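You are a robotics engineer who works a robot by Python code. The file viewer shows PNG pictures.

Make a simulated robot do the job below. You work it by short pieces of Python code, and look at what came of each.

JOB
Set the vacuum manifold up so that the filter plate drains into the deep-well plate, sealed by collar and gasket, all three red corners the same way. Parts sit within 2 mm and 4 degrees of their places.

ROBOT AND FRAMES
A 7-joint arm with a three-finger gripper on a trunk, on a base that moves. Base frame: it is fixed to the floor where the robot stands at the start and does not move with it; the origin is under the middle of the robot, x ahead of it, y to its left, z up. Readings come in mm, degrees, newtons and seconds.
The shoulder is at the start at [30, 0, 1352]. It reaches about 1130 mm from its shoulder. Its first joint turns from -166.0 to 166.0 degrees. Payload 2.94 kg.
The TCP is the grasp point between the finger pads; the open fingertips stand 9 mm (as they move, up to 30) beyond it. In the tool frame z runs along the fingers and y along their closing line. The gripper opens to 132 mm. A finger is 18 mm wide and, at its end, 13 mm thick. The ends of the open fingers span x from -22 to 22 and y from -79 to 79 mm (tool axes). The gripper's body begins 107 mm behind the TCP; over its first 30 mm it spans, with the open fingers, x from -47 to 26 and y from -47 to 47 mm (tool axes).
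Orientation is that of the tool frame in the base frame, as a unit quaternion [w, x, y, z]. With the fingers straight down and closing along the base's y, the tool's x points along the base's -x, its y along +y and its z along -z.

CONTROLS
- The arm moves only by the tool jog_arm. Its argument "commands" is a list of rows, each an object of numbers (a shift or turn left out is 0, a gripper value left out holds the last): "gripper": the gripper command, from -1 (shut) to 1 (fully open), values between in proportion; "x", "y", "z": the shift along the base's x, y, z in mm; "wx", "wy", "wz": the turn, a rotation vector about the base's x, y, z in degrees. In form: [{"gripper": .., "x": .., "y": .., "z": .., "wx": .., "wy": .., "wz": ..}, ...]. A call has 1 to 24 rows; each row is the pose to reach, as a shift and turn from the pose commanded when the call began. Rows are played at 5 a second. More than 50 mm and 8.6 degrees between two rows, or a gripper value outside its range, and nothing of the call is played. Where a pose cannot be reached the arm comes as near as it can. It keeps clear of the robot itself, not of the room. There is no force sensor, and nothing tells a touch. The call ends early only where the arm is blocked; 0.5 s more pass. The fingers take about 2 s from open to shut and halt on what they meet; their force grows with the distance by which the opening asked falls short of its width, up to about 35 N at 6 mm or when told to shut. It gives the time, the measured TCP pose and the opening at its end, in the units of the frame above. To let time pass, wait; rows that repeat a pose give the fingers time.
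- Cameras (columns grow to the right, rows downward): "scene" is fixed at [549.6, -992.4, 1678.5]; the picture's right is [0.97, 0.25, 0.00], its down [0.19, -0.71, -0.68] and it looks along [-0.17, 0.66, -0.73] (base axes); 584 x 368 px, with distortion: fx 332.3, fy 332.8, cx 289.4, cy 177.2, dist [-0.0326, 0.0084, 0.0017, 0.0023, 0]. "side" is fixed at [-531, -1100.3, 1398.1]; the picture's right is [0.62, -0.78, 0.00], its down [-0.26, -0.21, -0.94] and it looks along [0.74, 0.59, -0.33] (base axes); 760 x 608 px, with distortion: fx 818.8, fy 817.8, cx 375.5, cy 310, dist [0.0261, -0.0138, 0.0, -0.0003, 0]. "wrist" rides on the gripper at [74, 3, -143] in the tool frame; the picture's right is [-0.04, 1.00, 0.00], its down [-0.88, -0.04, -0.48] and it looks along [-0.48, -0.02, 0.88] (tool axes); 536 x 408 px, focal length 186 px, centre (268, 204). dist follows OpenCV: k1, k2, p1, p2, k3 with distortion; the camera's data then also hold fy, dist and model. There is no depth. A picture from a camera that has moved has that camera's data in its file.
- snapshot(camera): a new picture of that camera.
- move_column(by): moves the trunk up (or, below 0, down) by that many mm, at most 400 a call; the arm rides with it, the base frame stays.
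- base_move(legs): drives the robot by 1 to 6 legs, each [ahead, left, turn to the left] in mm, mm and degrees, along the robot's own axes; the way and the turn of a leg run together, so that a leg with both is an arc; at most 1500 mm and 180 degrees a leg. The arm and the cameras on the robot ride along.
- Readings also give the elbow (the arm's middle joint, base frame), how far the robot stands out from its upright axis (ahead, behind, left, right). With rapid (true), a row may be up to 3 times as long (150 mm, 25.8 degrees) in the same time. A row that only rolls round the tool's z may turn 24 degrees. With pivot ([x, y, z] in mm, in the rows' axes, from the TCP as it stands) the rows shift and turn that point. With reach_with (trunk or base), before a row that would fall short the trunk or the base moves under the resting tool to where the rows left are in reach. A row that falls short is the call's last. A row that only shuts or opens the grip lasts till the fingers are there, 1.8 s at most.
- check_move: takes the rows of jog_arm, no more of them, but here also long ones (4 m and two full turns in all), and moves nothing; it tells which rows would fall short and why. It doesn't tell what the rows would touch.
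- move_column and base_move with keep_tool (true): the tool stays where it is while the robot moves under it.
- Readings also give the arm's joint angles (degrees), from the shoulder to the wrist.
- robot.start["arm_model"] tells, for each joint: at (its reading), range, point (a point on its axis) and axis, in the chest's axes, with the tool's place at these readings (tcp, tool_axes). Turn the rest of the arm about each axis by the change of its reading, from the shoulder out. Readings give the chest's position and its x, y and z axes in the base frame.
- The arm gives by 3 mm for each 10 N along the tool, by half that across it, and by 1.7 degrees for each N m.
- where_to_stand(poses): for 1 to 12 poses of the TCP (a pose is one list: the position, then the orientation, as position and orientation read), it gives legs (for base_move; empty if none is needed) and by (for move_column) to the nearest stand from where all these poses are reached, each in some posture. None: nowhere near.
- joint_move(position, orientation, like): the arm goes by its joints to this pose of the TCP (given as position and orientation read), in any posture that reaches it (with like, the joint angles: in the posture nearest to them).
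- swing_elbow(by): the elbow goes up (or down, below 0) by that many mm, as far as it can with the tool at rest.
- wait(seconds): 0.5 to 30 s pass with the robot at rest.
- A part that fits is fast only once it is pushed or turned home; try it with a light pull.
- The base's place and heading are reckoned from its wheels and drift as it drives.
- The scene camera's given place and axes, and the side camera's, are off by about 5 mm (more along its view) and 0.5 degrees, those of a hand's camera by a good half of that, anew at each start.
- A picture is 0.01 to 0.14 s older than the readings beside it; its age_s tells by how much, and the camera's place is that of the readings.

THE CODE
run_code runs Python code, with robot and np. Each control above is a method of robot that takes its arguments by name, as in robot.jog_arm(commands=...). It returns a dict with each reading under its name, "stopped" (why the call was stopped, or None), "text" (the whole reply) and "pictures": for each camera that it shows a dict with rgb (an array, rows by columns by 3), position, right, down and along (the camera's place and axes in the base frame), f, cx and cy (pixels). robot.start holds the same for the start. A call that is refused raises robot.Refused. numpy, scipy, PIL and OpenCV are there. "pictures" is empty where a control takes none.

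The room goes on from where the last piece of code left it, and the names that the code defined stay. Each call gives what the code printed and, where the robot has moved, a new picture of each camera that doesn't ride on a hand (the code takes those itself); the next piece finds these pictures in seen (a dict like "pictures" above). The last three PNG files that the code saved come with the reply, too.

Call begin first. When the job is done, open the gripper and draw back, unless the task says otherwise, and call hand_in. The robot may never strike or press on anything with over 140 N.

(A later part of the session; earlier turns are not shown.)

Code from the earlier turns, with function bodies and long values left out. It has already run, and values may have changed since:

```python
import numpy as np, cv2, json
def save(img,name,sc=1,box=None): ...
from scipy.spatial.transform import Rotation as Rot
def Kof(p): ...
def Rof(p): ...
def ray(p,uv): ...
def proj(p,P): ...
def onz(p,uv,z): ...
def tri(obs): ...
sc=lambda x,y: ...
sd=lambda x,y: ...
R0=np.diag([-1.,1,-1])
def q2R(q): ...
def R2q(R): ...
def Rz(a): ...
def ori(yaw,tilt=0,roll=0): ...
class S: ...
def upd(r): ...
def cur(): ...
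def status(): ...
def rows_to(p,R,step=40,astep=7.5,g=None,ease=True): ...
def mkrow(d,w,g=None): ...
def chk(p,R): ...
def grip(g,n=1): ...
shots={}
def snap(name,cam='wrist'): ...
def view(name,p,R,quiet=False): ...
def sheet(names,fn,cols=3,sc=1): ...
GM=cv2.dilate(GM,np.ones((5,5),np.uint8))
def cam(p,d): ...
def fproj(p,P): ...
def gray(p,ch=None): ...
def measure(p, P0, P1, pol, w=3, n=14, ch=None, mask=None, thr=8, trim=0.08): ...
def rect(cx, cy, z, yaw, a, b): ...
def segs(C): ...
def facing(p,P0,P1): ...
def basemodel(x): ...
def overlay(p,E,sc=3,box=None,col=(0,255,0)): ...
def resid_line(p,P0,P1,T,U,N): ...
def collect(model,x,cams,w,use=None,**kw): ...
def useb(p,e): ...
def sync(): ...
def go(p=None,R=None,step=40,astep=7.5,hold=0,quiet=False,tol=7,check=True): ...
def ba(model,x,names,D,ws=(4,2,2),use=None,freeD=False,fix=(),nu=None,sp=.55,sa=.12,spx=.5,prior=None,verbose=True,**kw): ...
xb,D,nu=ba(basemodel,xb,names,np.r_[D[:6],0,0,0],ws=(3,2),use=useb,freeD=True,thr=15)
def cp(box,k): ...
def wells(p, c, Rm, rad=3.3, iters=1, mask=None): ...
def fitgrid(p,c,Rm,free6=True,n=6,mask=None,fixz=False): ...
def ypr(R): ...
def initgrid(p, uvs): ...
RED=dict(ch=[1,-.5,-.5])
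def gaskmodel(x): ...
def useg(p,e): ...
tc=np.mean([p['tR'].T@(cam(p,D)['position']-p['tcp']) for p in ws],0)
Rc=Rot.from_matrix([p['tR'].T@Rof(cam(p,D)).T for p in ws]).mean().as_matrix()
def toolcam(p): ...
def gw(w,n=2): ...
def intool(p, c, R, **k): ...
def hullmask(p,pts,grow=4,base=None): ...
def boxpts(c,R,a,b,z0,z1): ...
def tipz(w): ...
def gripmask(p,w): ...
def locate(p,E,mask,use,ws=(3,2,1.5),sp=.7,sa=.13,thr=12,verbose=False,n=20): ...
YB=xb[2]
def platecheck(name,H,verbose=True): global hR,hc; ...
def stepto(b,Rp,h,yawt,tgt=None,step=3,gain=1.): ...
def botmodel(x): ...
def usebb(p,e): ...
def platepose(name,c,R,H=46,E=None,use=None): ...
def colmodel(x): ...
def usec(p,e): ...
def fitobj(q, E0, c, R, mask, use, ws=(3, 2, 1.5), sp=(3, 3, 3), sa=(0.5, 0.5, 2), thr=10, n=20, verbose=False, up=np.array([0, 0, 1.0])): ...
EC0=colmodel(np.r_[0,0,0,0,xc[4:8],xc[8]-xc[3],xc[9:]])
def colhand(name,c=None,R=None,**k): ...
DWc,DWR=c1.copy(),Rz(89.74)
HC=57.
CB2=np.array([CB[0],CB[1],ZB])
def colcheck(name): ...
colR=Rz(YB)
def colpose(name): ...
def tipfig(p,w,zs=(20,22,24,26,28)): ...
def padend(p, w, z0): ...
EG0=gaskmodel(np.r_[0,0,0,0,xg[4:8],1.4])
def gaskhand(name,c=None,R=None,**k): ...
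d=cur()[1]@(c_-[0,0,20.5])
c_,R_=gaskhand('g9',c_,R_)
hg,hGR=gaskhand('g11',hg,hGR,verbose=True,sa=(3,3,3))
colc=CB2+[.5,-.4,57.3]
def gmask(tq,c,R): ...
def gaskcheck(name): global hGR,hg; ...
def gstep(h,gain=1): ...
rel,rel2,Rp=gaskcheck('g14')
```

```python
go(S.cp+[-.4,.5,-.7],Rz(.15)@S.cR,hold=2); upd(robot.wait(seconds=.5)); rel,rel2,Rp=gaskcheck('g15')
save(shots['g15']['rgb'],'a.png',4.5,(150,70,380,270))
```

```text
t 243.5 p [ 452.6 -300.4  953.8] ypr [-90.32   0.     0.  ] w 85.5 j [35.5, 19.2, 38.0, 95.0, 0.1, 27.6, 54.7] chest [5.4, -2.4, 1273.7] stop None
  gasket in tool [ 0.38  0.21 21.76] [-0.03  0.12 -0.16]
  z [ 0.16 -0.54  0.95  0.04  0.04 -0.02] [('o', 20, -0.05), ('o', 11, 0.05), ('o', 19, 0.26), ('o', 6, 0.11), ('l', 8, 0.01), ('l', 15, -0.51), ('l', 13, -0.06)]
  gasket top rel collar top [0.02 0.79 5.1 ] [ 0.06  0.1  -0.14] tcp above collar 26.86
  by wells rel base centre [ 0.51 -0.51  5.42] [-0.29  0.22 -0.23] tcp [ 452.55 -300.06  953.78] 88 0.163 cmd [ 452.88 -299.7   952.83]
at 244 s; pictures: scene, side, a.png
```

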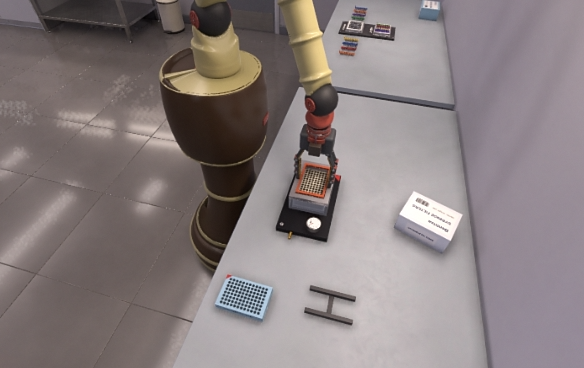

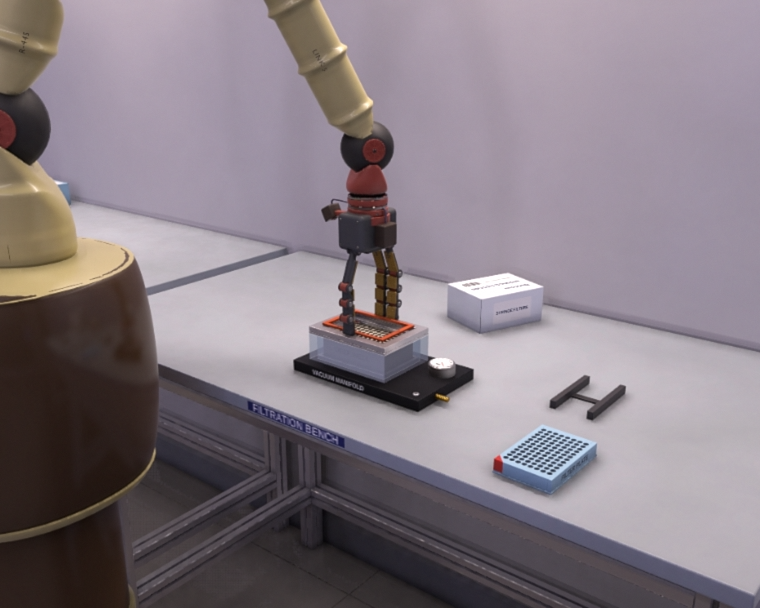

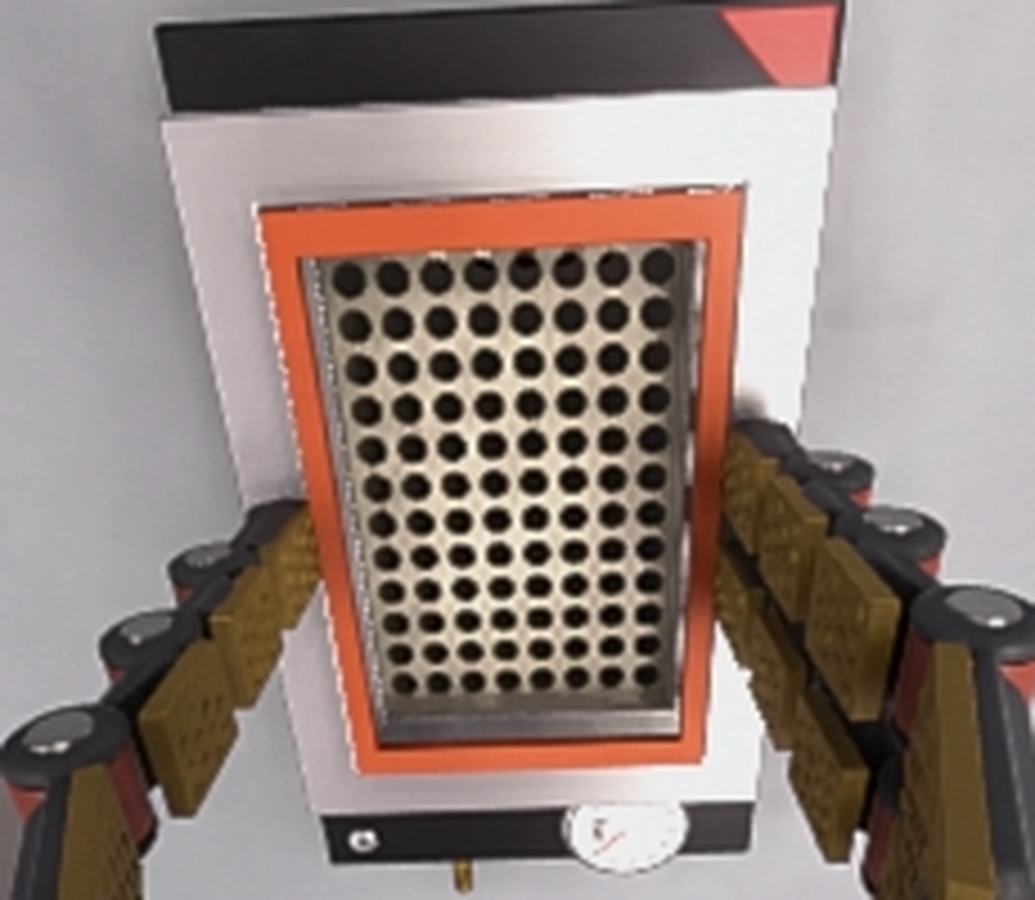

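```python
go(S.cp+[0,-.2,.9],hold=2); rel,rel2,Rp=gaskcheck('g16')
if abs(rel[0])<.6 and -.3<rel[1]<1.1:
    gw(104,2); p=snap('g17')
    save(p['rgb'],'a.png',4.5,(150,70,380,270))
    save(snap('s','side')['rgb'],'b.png',9,(300,290,440,370))
```

```text
t 244.7 p [ 452.3 -300.3  953.9] ypr [-90.16   0.08  -0.08] w 85.5 j [35.6, 19.2, 38.0, 95.0, 0.2, 27.7, 54.4] chest [5.6, -2.3, 1273.7] stop None
  gasket in tool [ 0.42  0.22 21.49] [ 0.02 -0.17 -0.06]
  z [ 0.02 -0.54  0.65 -0.    0.02 -0.03] [('o', 20, -0.07), ('o', 11, 0.03), ('o', 19, 0.4), ('o', 6, 0.02), ('l', 15, 0.05), ('l', 20, -0.27), ('l', 13, -0.0)]
  gasket top rel collar top [-0.14  0.84  5.78] [ 0.18 -0.11  0.08] tcp above collar 27.27
  by wells rel base centre [ 0.25 -0.44  5.82] [-0.17 -0.01 -0.04] tcp [ 452.3  -300.07  953.91] 88 0.162 cmd [ 452.88 -299.9   953.73]
t 245.9 p [ 452.9 -300.6  953.3] ypr [-90.16   0.24  -0.24] w 103.4 j [35.6, 19.4, 37.9, 94.8, 0.2, 27.8, 54.4] chest [5.6, -2.4, 1273.7] stop None
at 246 s; pictures: scene, side, a.png, b.png
```

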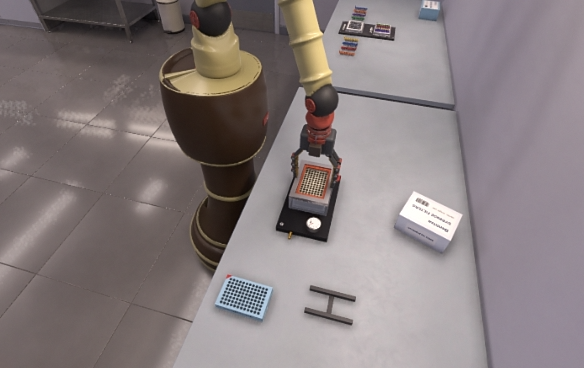

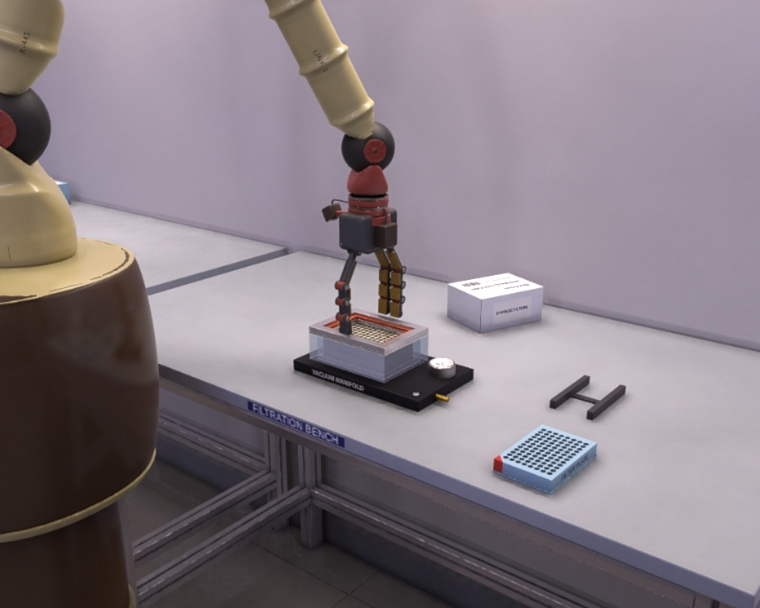

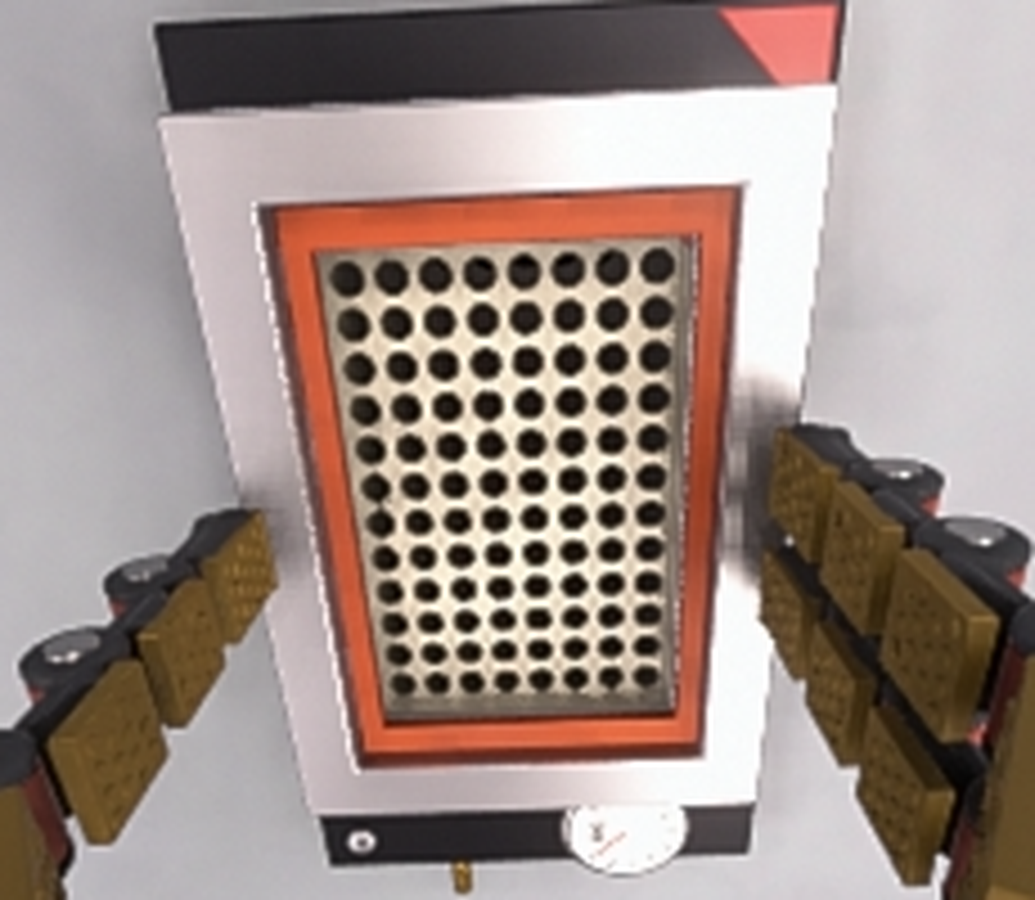

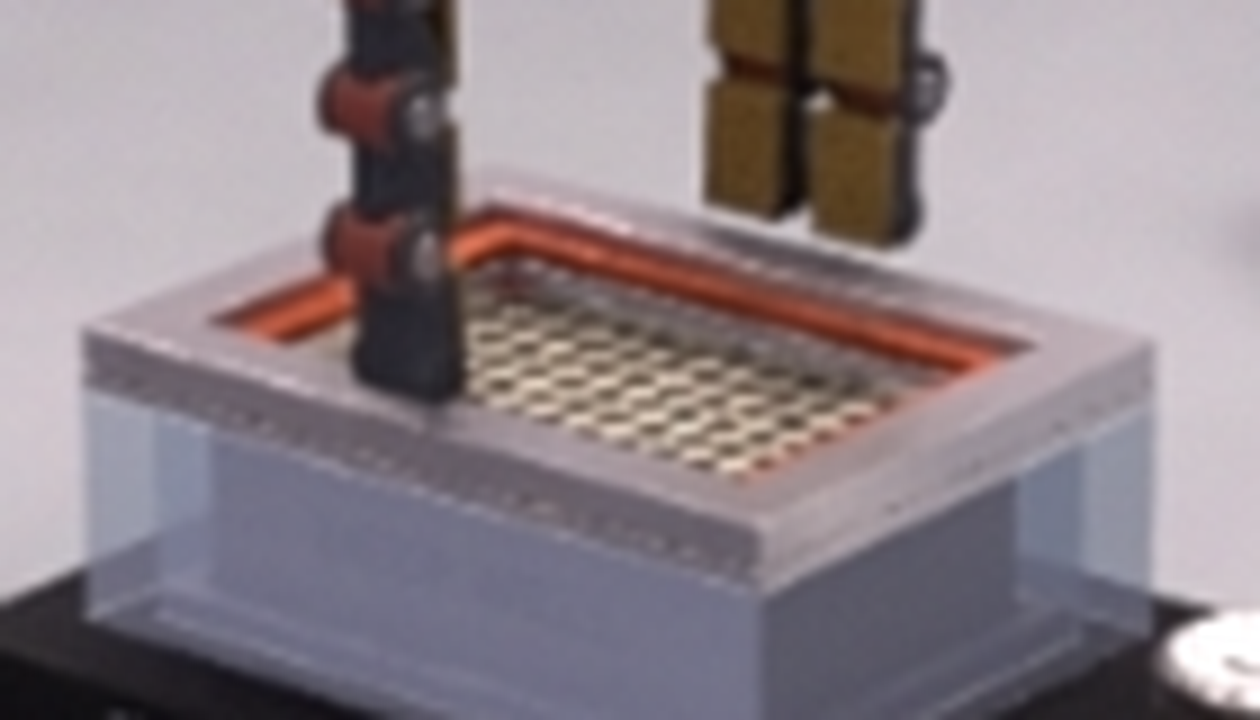

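```python
go(S.cp+[0,0,25],step=8,quiet=True); grip(1,2)
V=[('h0',[452,-299,960],ori(-90.35)),('h1',[452,-299,975],ori(-180.35)),('h2',[452,-260,1000],ori(-90.35)),('h3',[452,-299,975],ori(-.35)),('h4',[452,-299,960],ori(89.65)),('h5',[452,-300,1020],ori(89.65))]
for n,p,R in V: view(n,p,R,True)
def allmodel(x):
    E=[e for e in basemodel(xb) if e[3]=='bt']
    c=CB2+x[:3]; R=Rz(x[3]); E+=[(e[0]@R.T+c,e[1]@R.T+c,e[2],'C'+e[3]) for e in EC0 if e[3] in('o','r')]
    c=CB2+x[4:7]; R=Rot.from_euler('ZYX',x[7:10],degrees=True).as_matrix(); E+=[(e[0]@R.T+c,e[1]@R.T+c,e[2],'G'+e[3],RED) for e in EG0 if e[3] in('i',)]
    return E
def useall(p,e):
    f=facing(p,e[0],e[1])
    return {'bt':f<-3,'Co':True,'Cr':f<-25,'Gi':True}[e[3]]
for n,_,_ in V:
    p=shots[n]; q=cam(p,D); p['mask']=GM
def useall2(p,e):
    return useall(p,e)
hn=[v[0] for v in V]
# base edges hidden by the collar are masked per edge
def collect(model,x,cams,w,use=None,**kw):
    E=model(x); obs=[]
    for vi,p in enumerate(cams):
        for ei,e in enumerate(E):
            if use and not use(p,e): continue
            k=dict(kw); k.setdefault('mask',None if 'dist' in p else p.get('mask',GM))
            if len(e)>4: k.update(e[4])
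            if e[3]=='bt' and 'bmask' in p: k['mask']=p['bmask']
            T,U,N=measure(p,e[0],e[1],e[2],w,**k)
            if len(T)>=3: obs.append((vi,ei,T,U,N))
    return obs
for n in hn: shots[n]['bmask']=hullmask(cam(shots[n],D),boxpts(colc,colR,118,161,0,-HC),3,GM)
xa,_,nu=ba(allmodel,[.5,-.6,57.2,YB,.3,-.4,52,YB,0,0],hn,D,ws=(2,1.5),use=useall,thr=10,n=20)
sheet([overlay(S.ba['cams'][i],allmodel(xa),3,(150,50,390,270)) for i in (0,1,3,4)],'a.png',2,1)
```

```text
t 248.3 p [ 453.  -300.5  980.4] ypr [-90.16   0.16  -0.16] w 131.6 j [35.6, 16.9, 36.8, 96.0, 0.2, 30.3, 54.5] chest [5.5, -2.3, 1273.7] stop None
n 1427 med 0.167 
x [ 0.33 -0.59 57.58 -0.3   0.83  0.12 52.93 -0.31 -0.25  0.11] 
sd [0.1  0.1  0.18 0.06 0.1  0.11 0.19 0.08 0.24 0.14] 
D [ 2.21  0.22  2.04  0.14 -0.19 -0.02 -0.38 -0.41  0.  ]
at 264 s; pictures: scene, side, a.png
```

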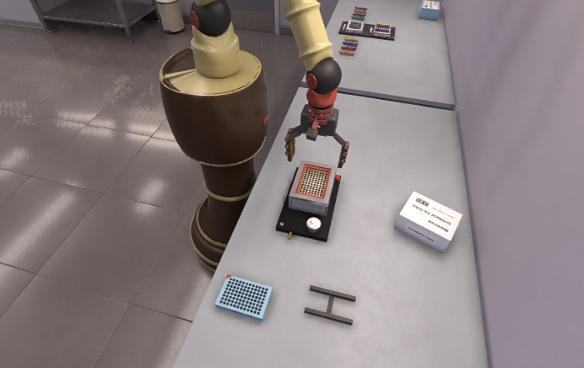

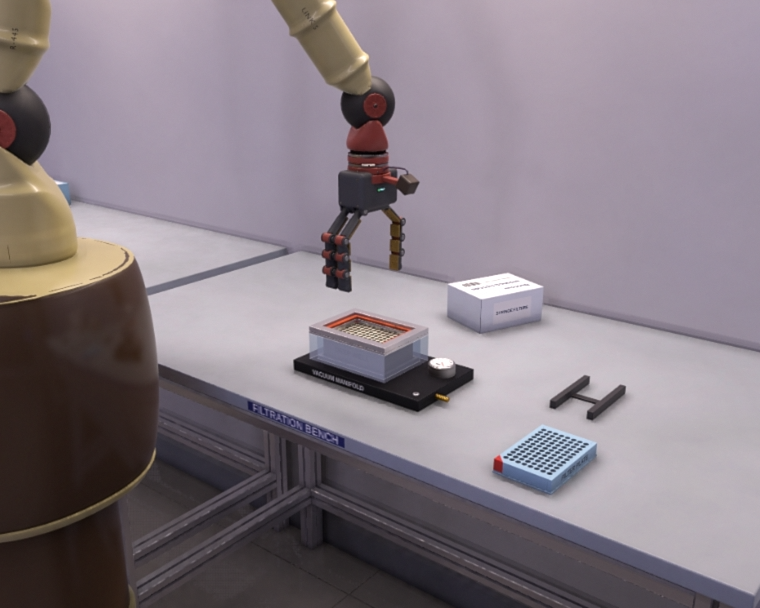

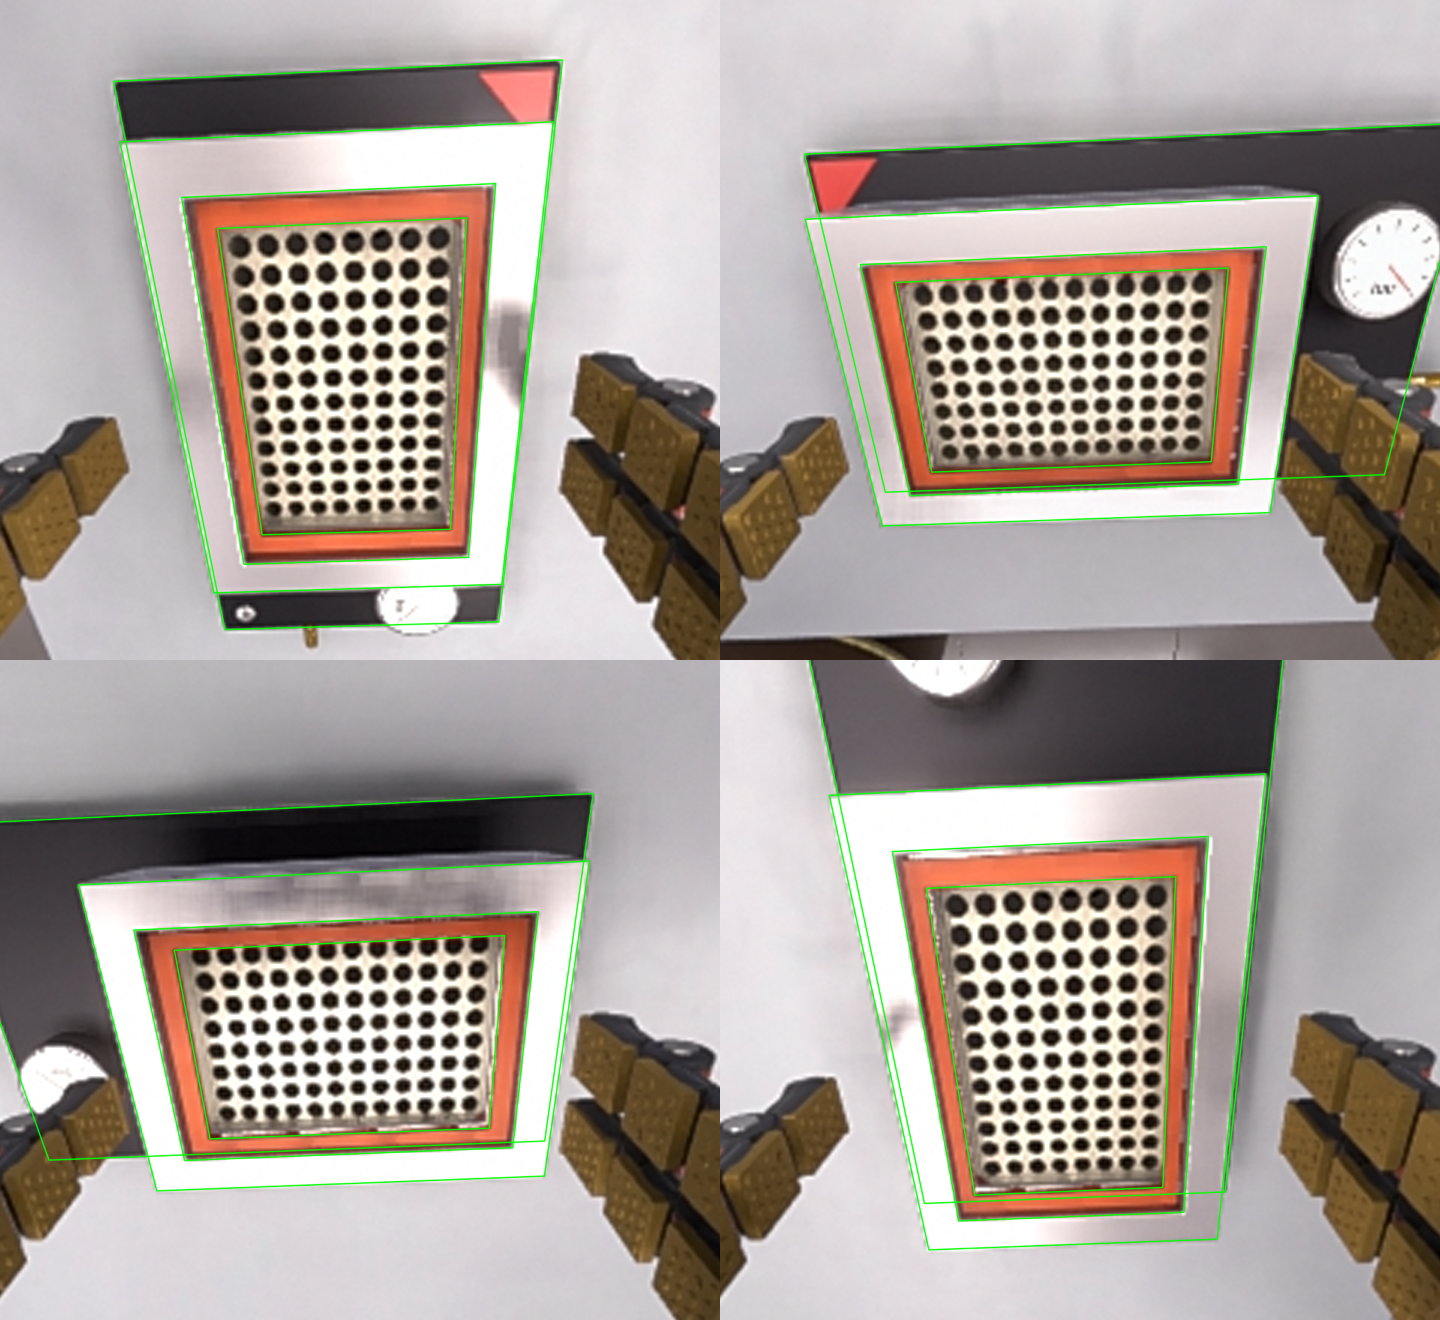

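```python
fc=np.array([354.55,-678.85,870.]); fR=Rz(-1.7)
go([400,-520,1010],ori(30),quiet=True)
go([354.8,-678,930],ori(-1.7),step=25,hold=1); gw(100)
def fhand(name,c=None,R=None):
    p=snap(name); tp,tR=cur()
    if c is None: c,R=tR.T@(fc-tp),tR.T@fR
    c,R,k,e=intool(p,c,R); print('  filter in tool',c,ypr(R0@R),k,round(e,3)); return c,R
go([354.8,-678,900],step=8,hold=2); c_,R_=fhand('f4')
d=cur()[1]@(c_-[0,0,15.5]); go(S.cp+d,step=4,hold=2); c_,R_=fhand('f5')
save(shots['f5']['rgb'],'a.png',2.5)
```

```text
t 268.9 p [ 354.6 -679.6  930.9] ypr [-1.83 -0.   -0.11] w 131.6 j [64.5, 51.7, 21.8, 56.2, -0.1, 49.9, -62.6] chest [3.6, -5.5, 1272.3] stop None
t 270.1 p [ 352.9 -678.3  930.5] ypr [-1.83  0.11 -0.12] w 99.6 j [64.5, 51.7, 21.9, 56.3, -0.2, 49.9, -62.6] chest [3.6, -5.9, 1272.3] stop None
t 271.5 p [ 355.  -679.5  900.9] ypr [-1.83  0.11 -0.  ] w 99.6 j [64.4, 54.4, 22.2, 54.8, -0.2, 48.3, -62.5] chest [3.7, -6.0, 1272.3] stop None
  filter in tool [ 0.43 -0.53 30.2 ] [ 0.15 -0.33  0.02] 96 0.038
t 272.9 p [ 353.8 -679.   885.1] ypr [-1.83  0.11 -0.  ] w 99.6 j [64.5, 55.7, 22.3, 54.2, -0.2, 47.5, -62.6] chest [3.6, -5.9, 1272.3] stop None
  filter in tool [-0.89 -0.68 16.02] [ 0.13 -0.27 -0.  ] 96 0.038
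at 273 s; pictures: scene, side, a.png
```

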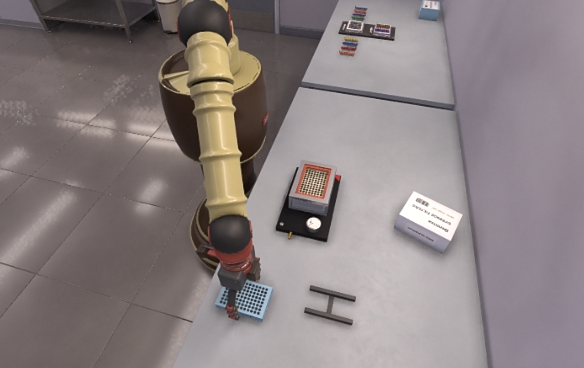

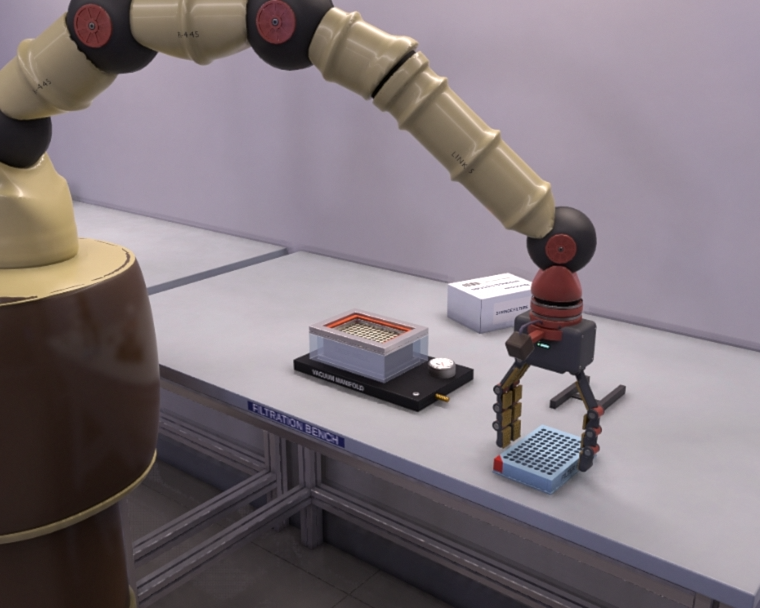

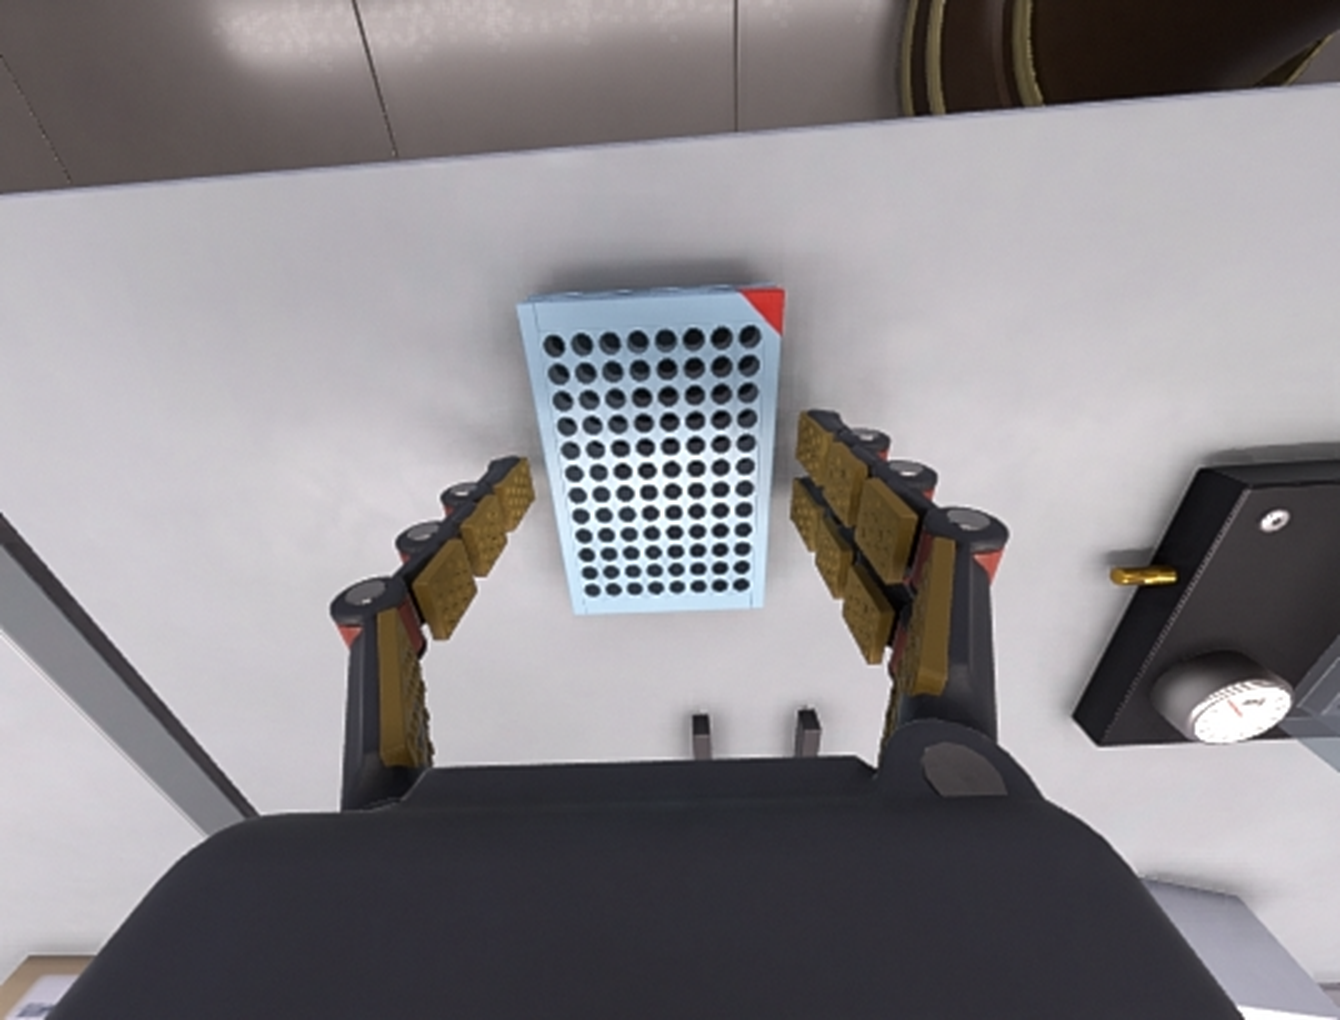

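```python
d=cur()[1]@(c_-[0,0,16]); go(S.cp+d*.6,hold=1)
gw(88,1); gw(75,3); hc,hR=fhand('f6',c_,R_)
go(S.cp+[0,0,10],step=3,hold=2); hc,hR=fhand('f7',hc,hR)
go(S.cp+[0,0,100],step=14,hold=2); hc,hR=fhand('f8',hc,hR)
save(snap('s','side')['rgb'],'b.png',8,(480,330,630,440))
```

```text
t 273.4 p [ 354.6 -679.6  885.9] ypr [-1.83  0.11 -0.  ] w 99.6 j [64.5, 55.8, 22.3, 54.1, -0.2, 47.5, -62.6] chest [3.7, -6.0, 1272.3] stop None
t 274.4 p [ 354.4 -680.   885.8] ypr [-1.83  0.11 -0.  ] w 87.5 j [64.5, 55.9, 22.2, 54.0, -0.2, 47.7, -62.5] chest [3.6, -6.0, 1272.3] stop None
t 275.8 p [ 354.6 -679.5  885.1] ypr [-1.83  0.23  0.11] w 83.0 j [64.5, 56.1, 22.1, 53.8, -0.1, 47.9, -62.7] chest [3.6, -5.9, 1272.3] stop None
  filter in tool [-0.37  0.   15.73] [ 0.01 -0.4  -0.07] 96 0.043
t 277.1 p [ 354.7 -678.4  896.6] ypr [-1.83  0.12  0.23] w 83.0 j [64.6, 55.0, 22.1, 54.4, 0.0, 48.4, -62.8] chest [3.6, -5.9, 1272.3] stop None
  filter in tool [-0.36  0.   15.72] [ 0.01 -0.39 -0.07] 96 0.041
t 279.3 p [ 354.5 -681.1  996.2] ypr [-1.83  0.12  0.23] w 83.0 j [64.6, 47.2, 20.3, 57.8, 0.0, 54.7, -62.9] chest [3.6, -6.0, 1272.3] stop None
  filter in tool [-0.38  0.   15.71] [ 0.01 -0.33 -0.08] 96 0.036
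at 279 s; pictures: scene, side, b.png
```

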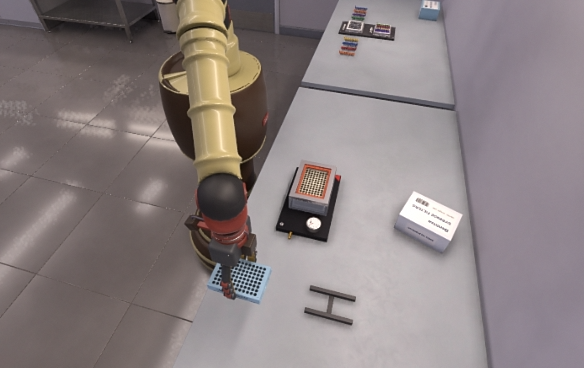

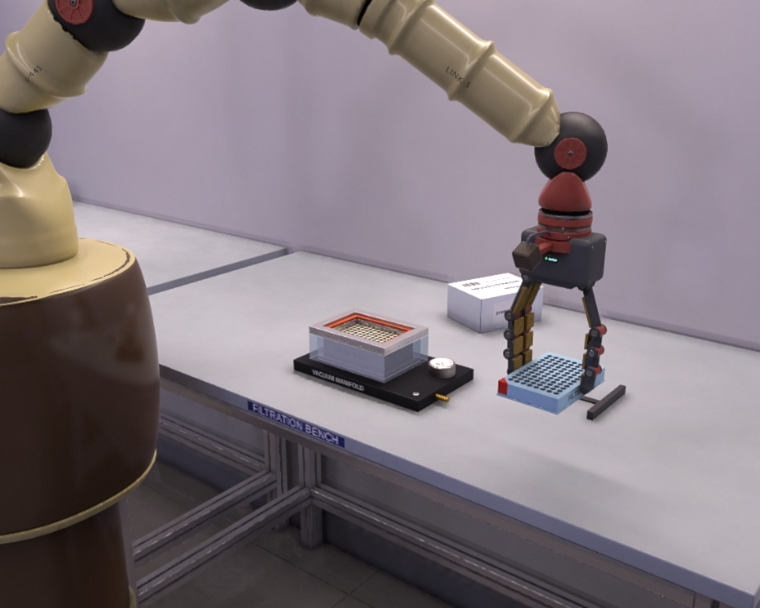

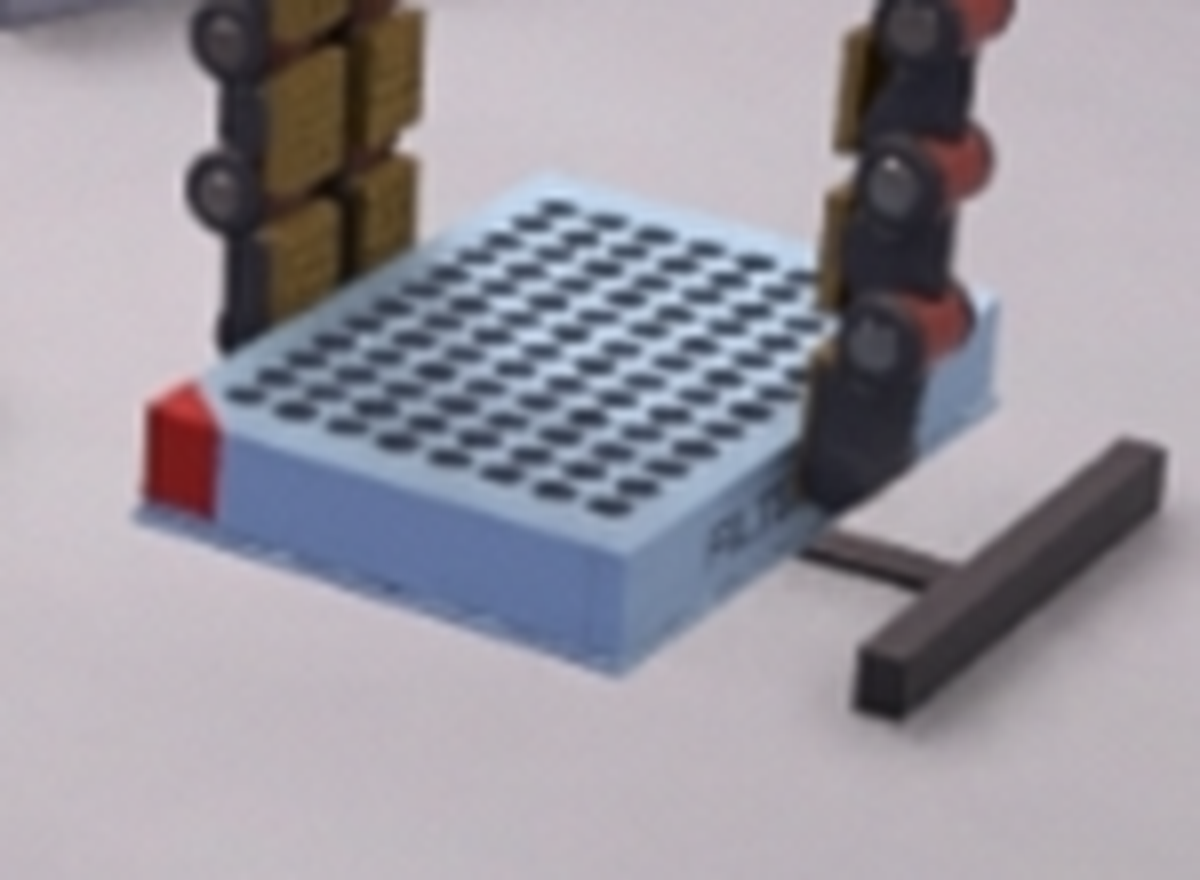

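```python
HF=20.3
EA=[e for e in allmodel(xa) if e[3]!='Gi']; colc=CB2+xa[:3]
TG=CB2+[.25,-.3,xa[6]]
def fcheck(name):
    global hc,hR
    hc,hR=fhand(name,hc,hR); p=shots[name]; tq=toolcam(p)
    m=hullmask(tq,boxpts(hc,hR,128,86,0,-HF),2,gripmask(p,p['w'])); p['mask']=m
    p['bmask']=hullmask(cam(p,D),boxpts(colc,colR,118,161,0,-HC),3,m)
    q,t,R=locate(p,EA,m,useall,ws=(2,1.5),verbose=True); p['q']=q
    Rp=R@hR; b=t+R@hc+Rp@[0,0,-HF]
    print('  bottom rel target',b-TG,'ypr',ypr(Rp),'tcp',t,'cmd',S.cp)
    return b,Rp
go([452.8,-299.3,996],ori(-90.35),step=22,astep=5,hold=1)
go([452.8,-299.3,972],step=6,hold=2); upd(robot.wait(seconds=.5))
b,Rp=fcheck('f9')
save(overlay(shots['f9']['q'],EA,4,(140,60,400,290)),'a.png')
```

```text
t 283.8 p [ 452.4 -299.8  996.7] ypr [-90.4    0.41   0.08] w 83.0 j [35.7, 14.9, 37.0, 96.1, 0.8, 32.0, 54.1] chest [3.9, -1.1, 1273.0] stop None
t 285.0 p [ 452.6 -299.3  972.2] ypr [-90.32   0.     0.16] w 83.0 j [35.5, 16.9, 38.2, 95.3, 0.2, 29.3, 54.7] chest [4.2, -1.2, 1273.0] stop None
  filter in tool [-0.45  0.02 15.76] [ 0.01 -0.24 -0.12] 96 0.05
  v [-0.35 -0.23  0.91  0.01  0.    0.1 ] [('bt', 20, -0.06), ('bt', 15, 0.02), ('Co', 20, 0.01), ('Co', 11, 0.14), ('Co', 7, 0.31)]
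  bottom rel target [ 0.71 -0.12 13.88] ypr [-90.33  -0.32   0.05] tcp [ 453.1  -299.04  972.47] cmd [ 452.8 -299.3  972. ]
at 286 s; pictures: scene, side, a.png
```

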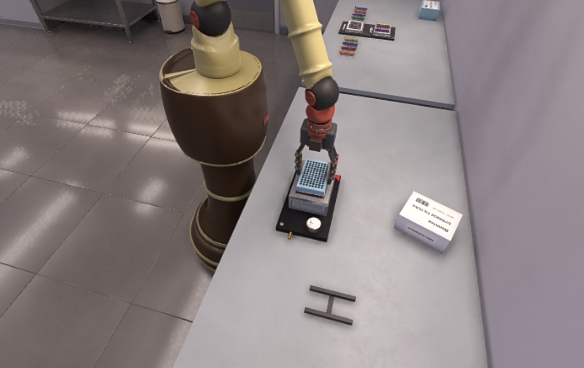

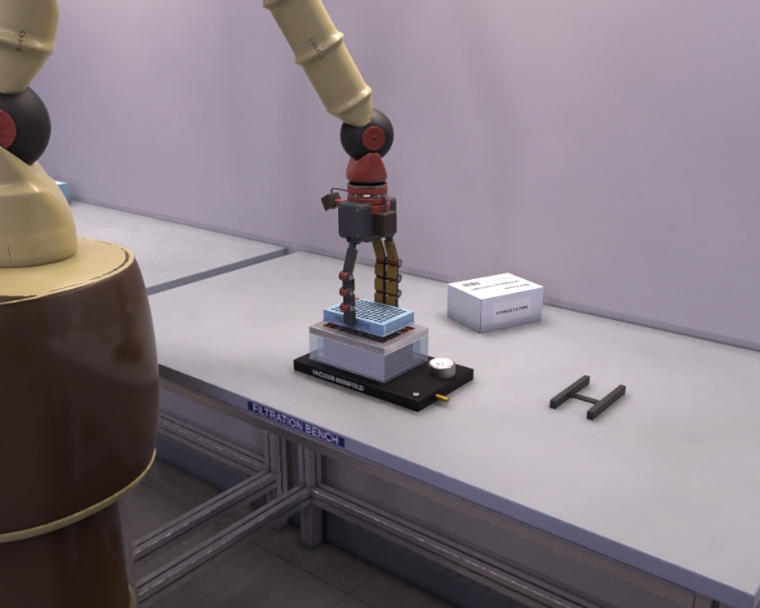

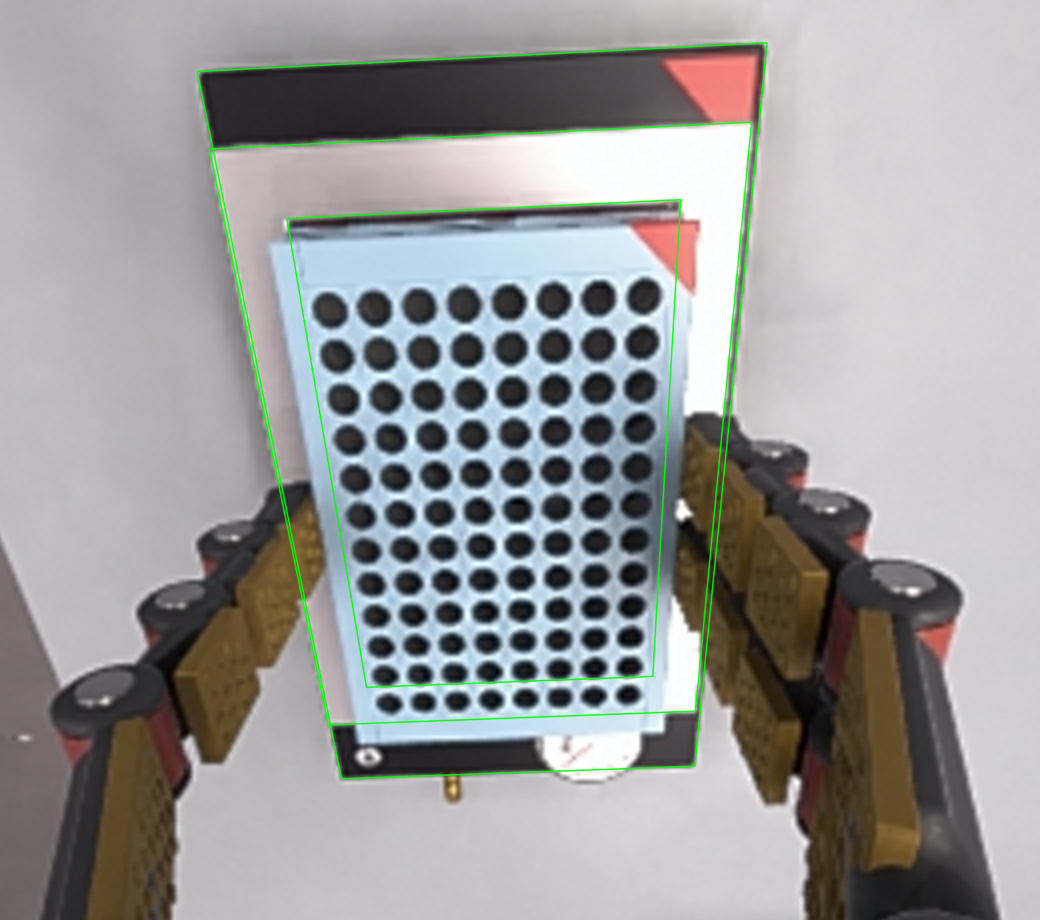

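```python
stepto(b,Rp,7,YB-90,TG,step=2.5); b,Rp=fcheck('f10')
if np.abs((b-TG)[:2]).max()>.55:
    stepto(b,Rp,6.5,YB-90,TG,gain=.7); b,Rp=fcheck('f10')
if np.abs((b-TG)[:2]).max()<.7:
    stepto(b,Rp,2.2,YB-90,TG,step=1.5,gain=.5); b,Rp=fcheck('f11')
    save(shots['f11']['rgb'],'a.png',5,(170,80,350,200))
save(snap('s','side')['rgb'],'b.png',9,(300,285,440,370))
```

```text
t 287.1 p [ 451.8 -299.8  965.2] ypr [-90.32   0.     0.16] w 83.0 j [35.6, 17.5, 38.5, 95.0, 0.2, 28.6, 54.6] chest [4.2, -1.1, 1273.0] stop None
  filter in tool [-0.44  0.02 15.76] [ 0.01 -0.24 -0.11] 96 0.048
  v [ 0.93 -0.55 -0.39 -0.1  -0.09 -0.01] [('bt', 20, -0.14), ('bt', 15, -0.08), ('Co', 20, 0.09), ('Co', 10, 0.12), ('Co', 6, 0.09)]
  bottom rel target [-0.12 -0.23  6.72] ypr [-90.32  -0.28   0.13] tcp [ 452.22 -299.18  965.31] cmd [ 452.09 -299.18  965.12]
t 288.9 p [ 451.2 -301.3  962.3] ypr [-90.32   0.     0.16] w 83.0 j [35.6, 17.8, 38.7, 94.9, 0.2, 28.2, 54.6] chest [4.2, -1.1, 1273.0] stop None
  filter in tool [-0.45  0.02 15.76] [ 0.01 -0.24 -0.12] 96 0.047
  v [-0.47  0.52  1.03  0.1   0.02  0.05] [('bt', 20, -0.03), ('bt', 15, -0.05), ('Co', 20, 0.04), ('Co', 10, 0.07), ('Co', 6, 0.26)]
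  bottom rel target [-0.65 -0.39  2.93] ypr [-90.35  -0.31  -0.04] tcp [ 451.8  -299.31  961.52] cmd [ 452.14 -299.06  960.6 ]
at 289 s; pictures: scene, side, a.png, b.png
```

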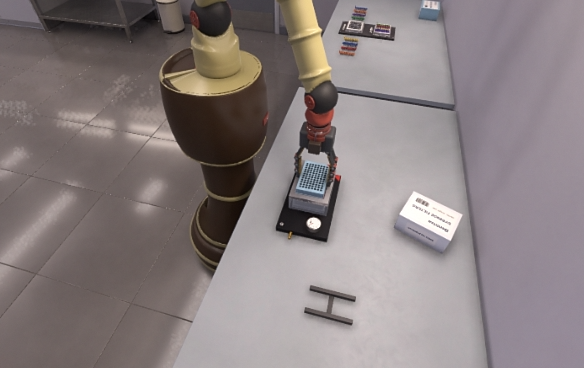

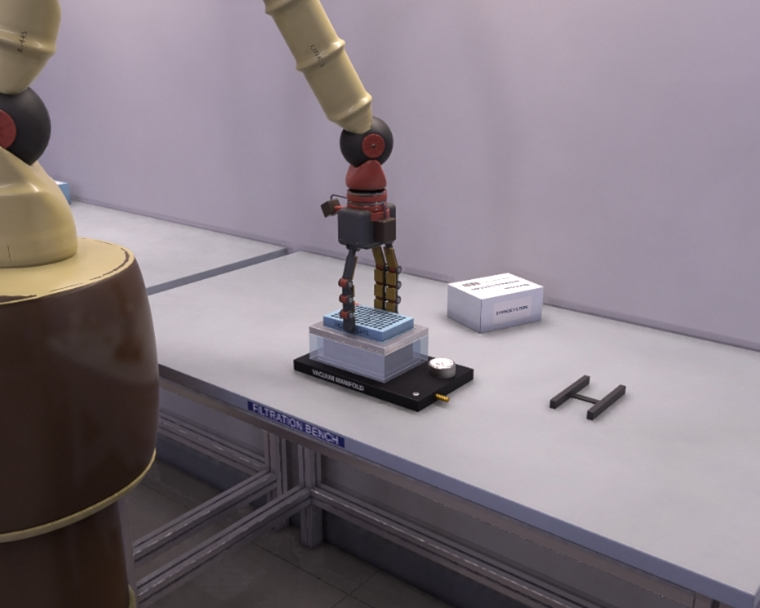

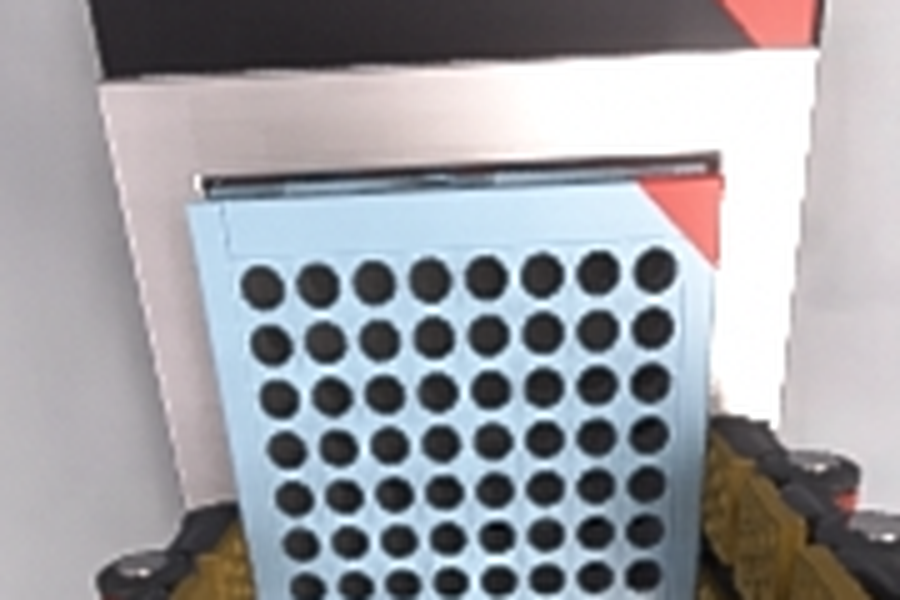

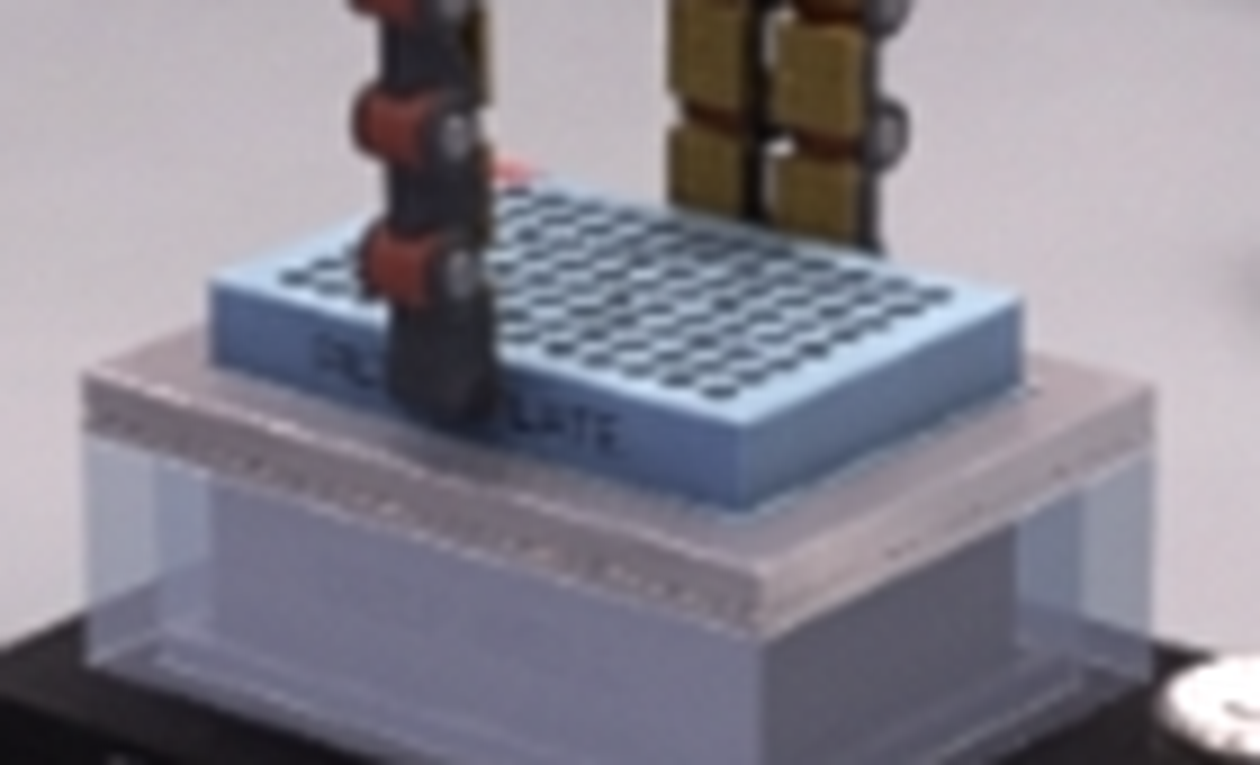

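```python
go(S.cp+[.45,.2,-1.2],hold=2); upd(robot.wait(seconds=.5)); b,Rp=fcheck('f12')
e=(b-TG)[:2]
go(S.cp+[-e[0]*.5,-e[1]*.5,-1.3],hold=2); upd(robot.wait(seconds=.5)); b,Rp=fcheck('f13')
go(S.cp+[0,0,-1.2],hold=2); upd(robot.wait(seconds=.5)); b,Rp=fcheck('f14')
```

```text
t 289.6 p [ 452.3 -300.   959.8] ypr [-90.32   0.     0.16] w 83.0 j [35.6, 18.1, 38.7, 94.7, 0.2, 28.1, 54.6] chest [4.2, -1.2, 1273.0] stop None
  filter in tool [-0.44  0.01 15.76] [ 0.01 -0.24 -0.11] 96 0.05
  v [-0.67 -0.1   0.09  0.03  0.05  0.06] [('bt', 20, -0.11), ('bt', 15, -0.1), ('Co', 20, 0.03), ('Co', 10, 0.09), ('Co', 6, 0.28)]
  bottom rel target [ 0.01 -0.3   0.84] ypr [-90.31  -0.28  -0.05] tcp [ 452.46 -299.25  959.42] cmd [ 452.59 -298.86  959.4 ]
t 290.8 p [ 452.  -299.6  959.7] ypr [-90.32   0.     0.16] w 83.0 j [35.6, 18.1, 38.8, 94.7, 0.4, 28.2, 54.4] chest [4.0, -1.3, 1273.0] stop None
  filter in tool [-0.44  0.02 15.76] [ 0.01 -0.23 -0.12] 96 0.048
  v [-0.13  0.66  0.72  0.05  0.02  0.05] [('bt', 20, -0.07), ('bt', 15, 0.02), ('Co', 20, 0.1), ('Co', 10, 0.03), ('Co', 6, 0.12)]
  bottom rel target [-0.16  0.2   0.72] ypr [-90.29  -0.18  -0.02] tcp [ 452.27 -298.81  959.3 ] cmd [ 452.59 -298.71  958.1 ]
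t 292.0 p [ 452.  -299.9  958.8] ypr [-90.24   0.32   0.16] w 83.0 j [35.5, 18.2, 38.7, 94.6, 0.6, 28.3, 54.2] chest [3.5, -1.2, 1273.1] stop None
  filter in tool [-0.45  0.02 15.75] [ 0.01 -0.22 -0.12] 96 0.047
  v [ 1.2   0.95  1.62 -0.05 -0.1  -0.08] [('bt', 20, -0.23), ('bt', 15, -0.01), ('Co', 18, 0.35), ('Co', 10, 0.23), ('Co', 6, 0.21)]
  bottom rel target [-0.22  0.62  0.65] ypr [-90.25   0.08   0.13] tcp [ 452.11 -298.54  959.23] cmd [ 452.59 -298.71  956.9 ]
at 293 s; pictures: scene, side
```

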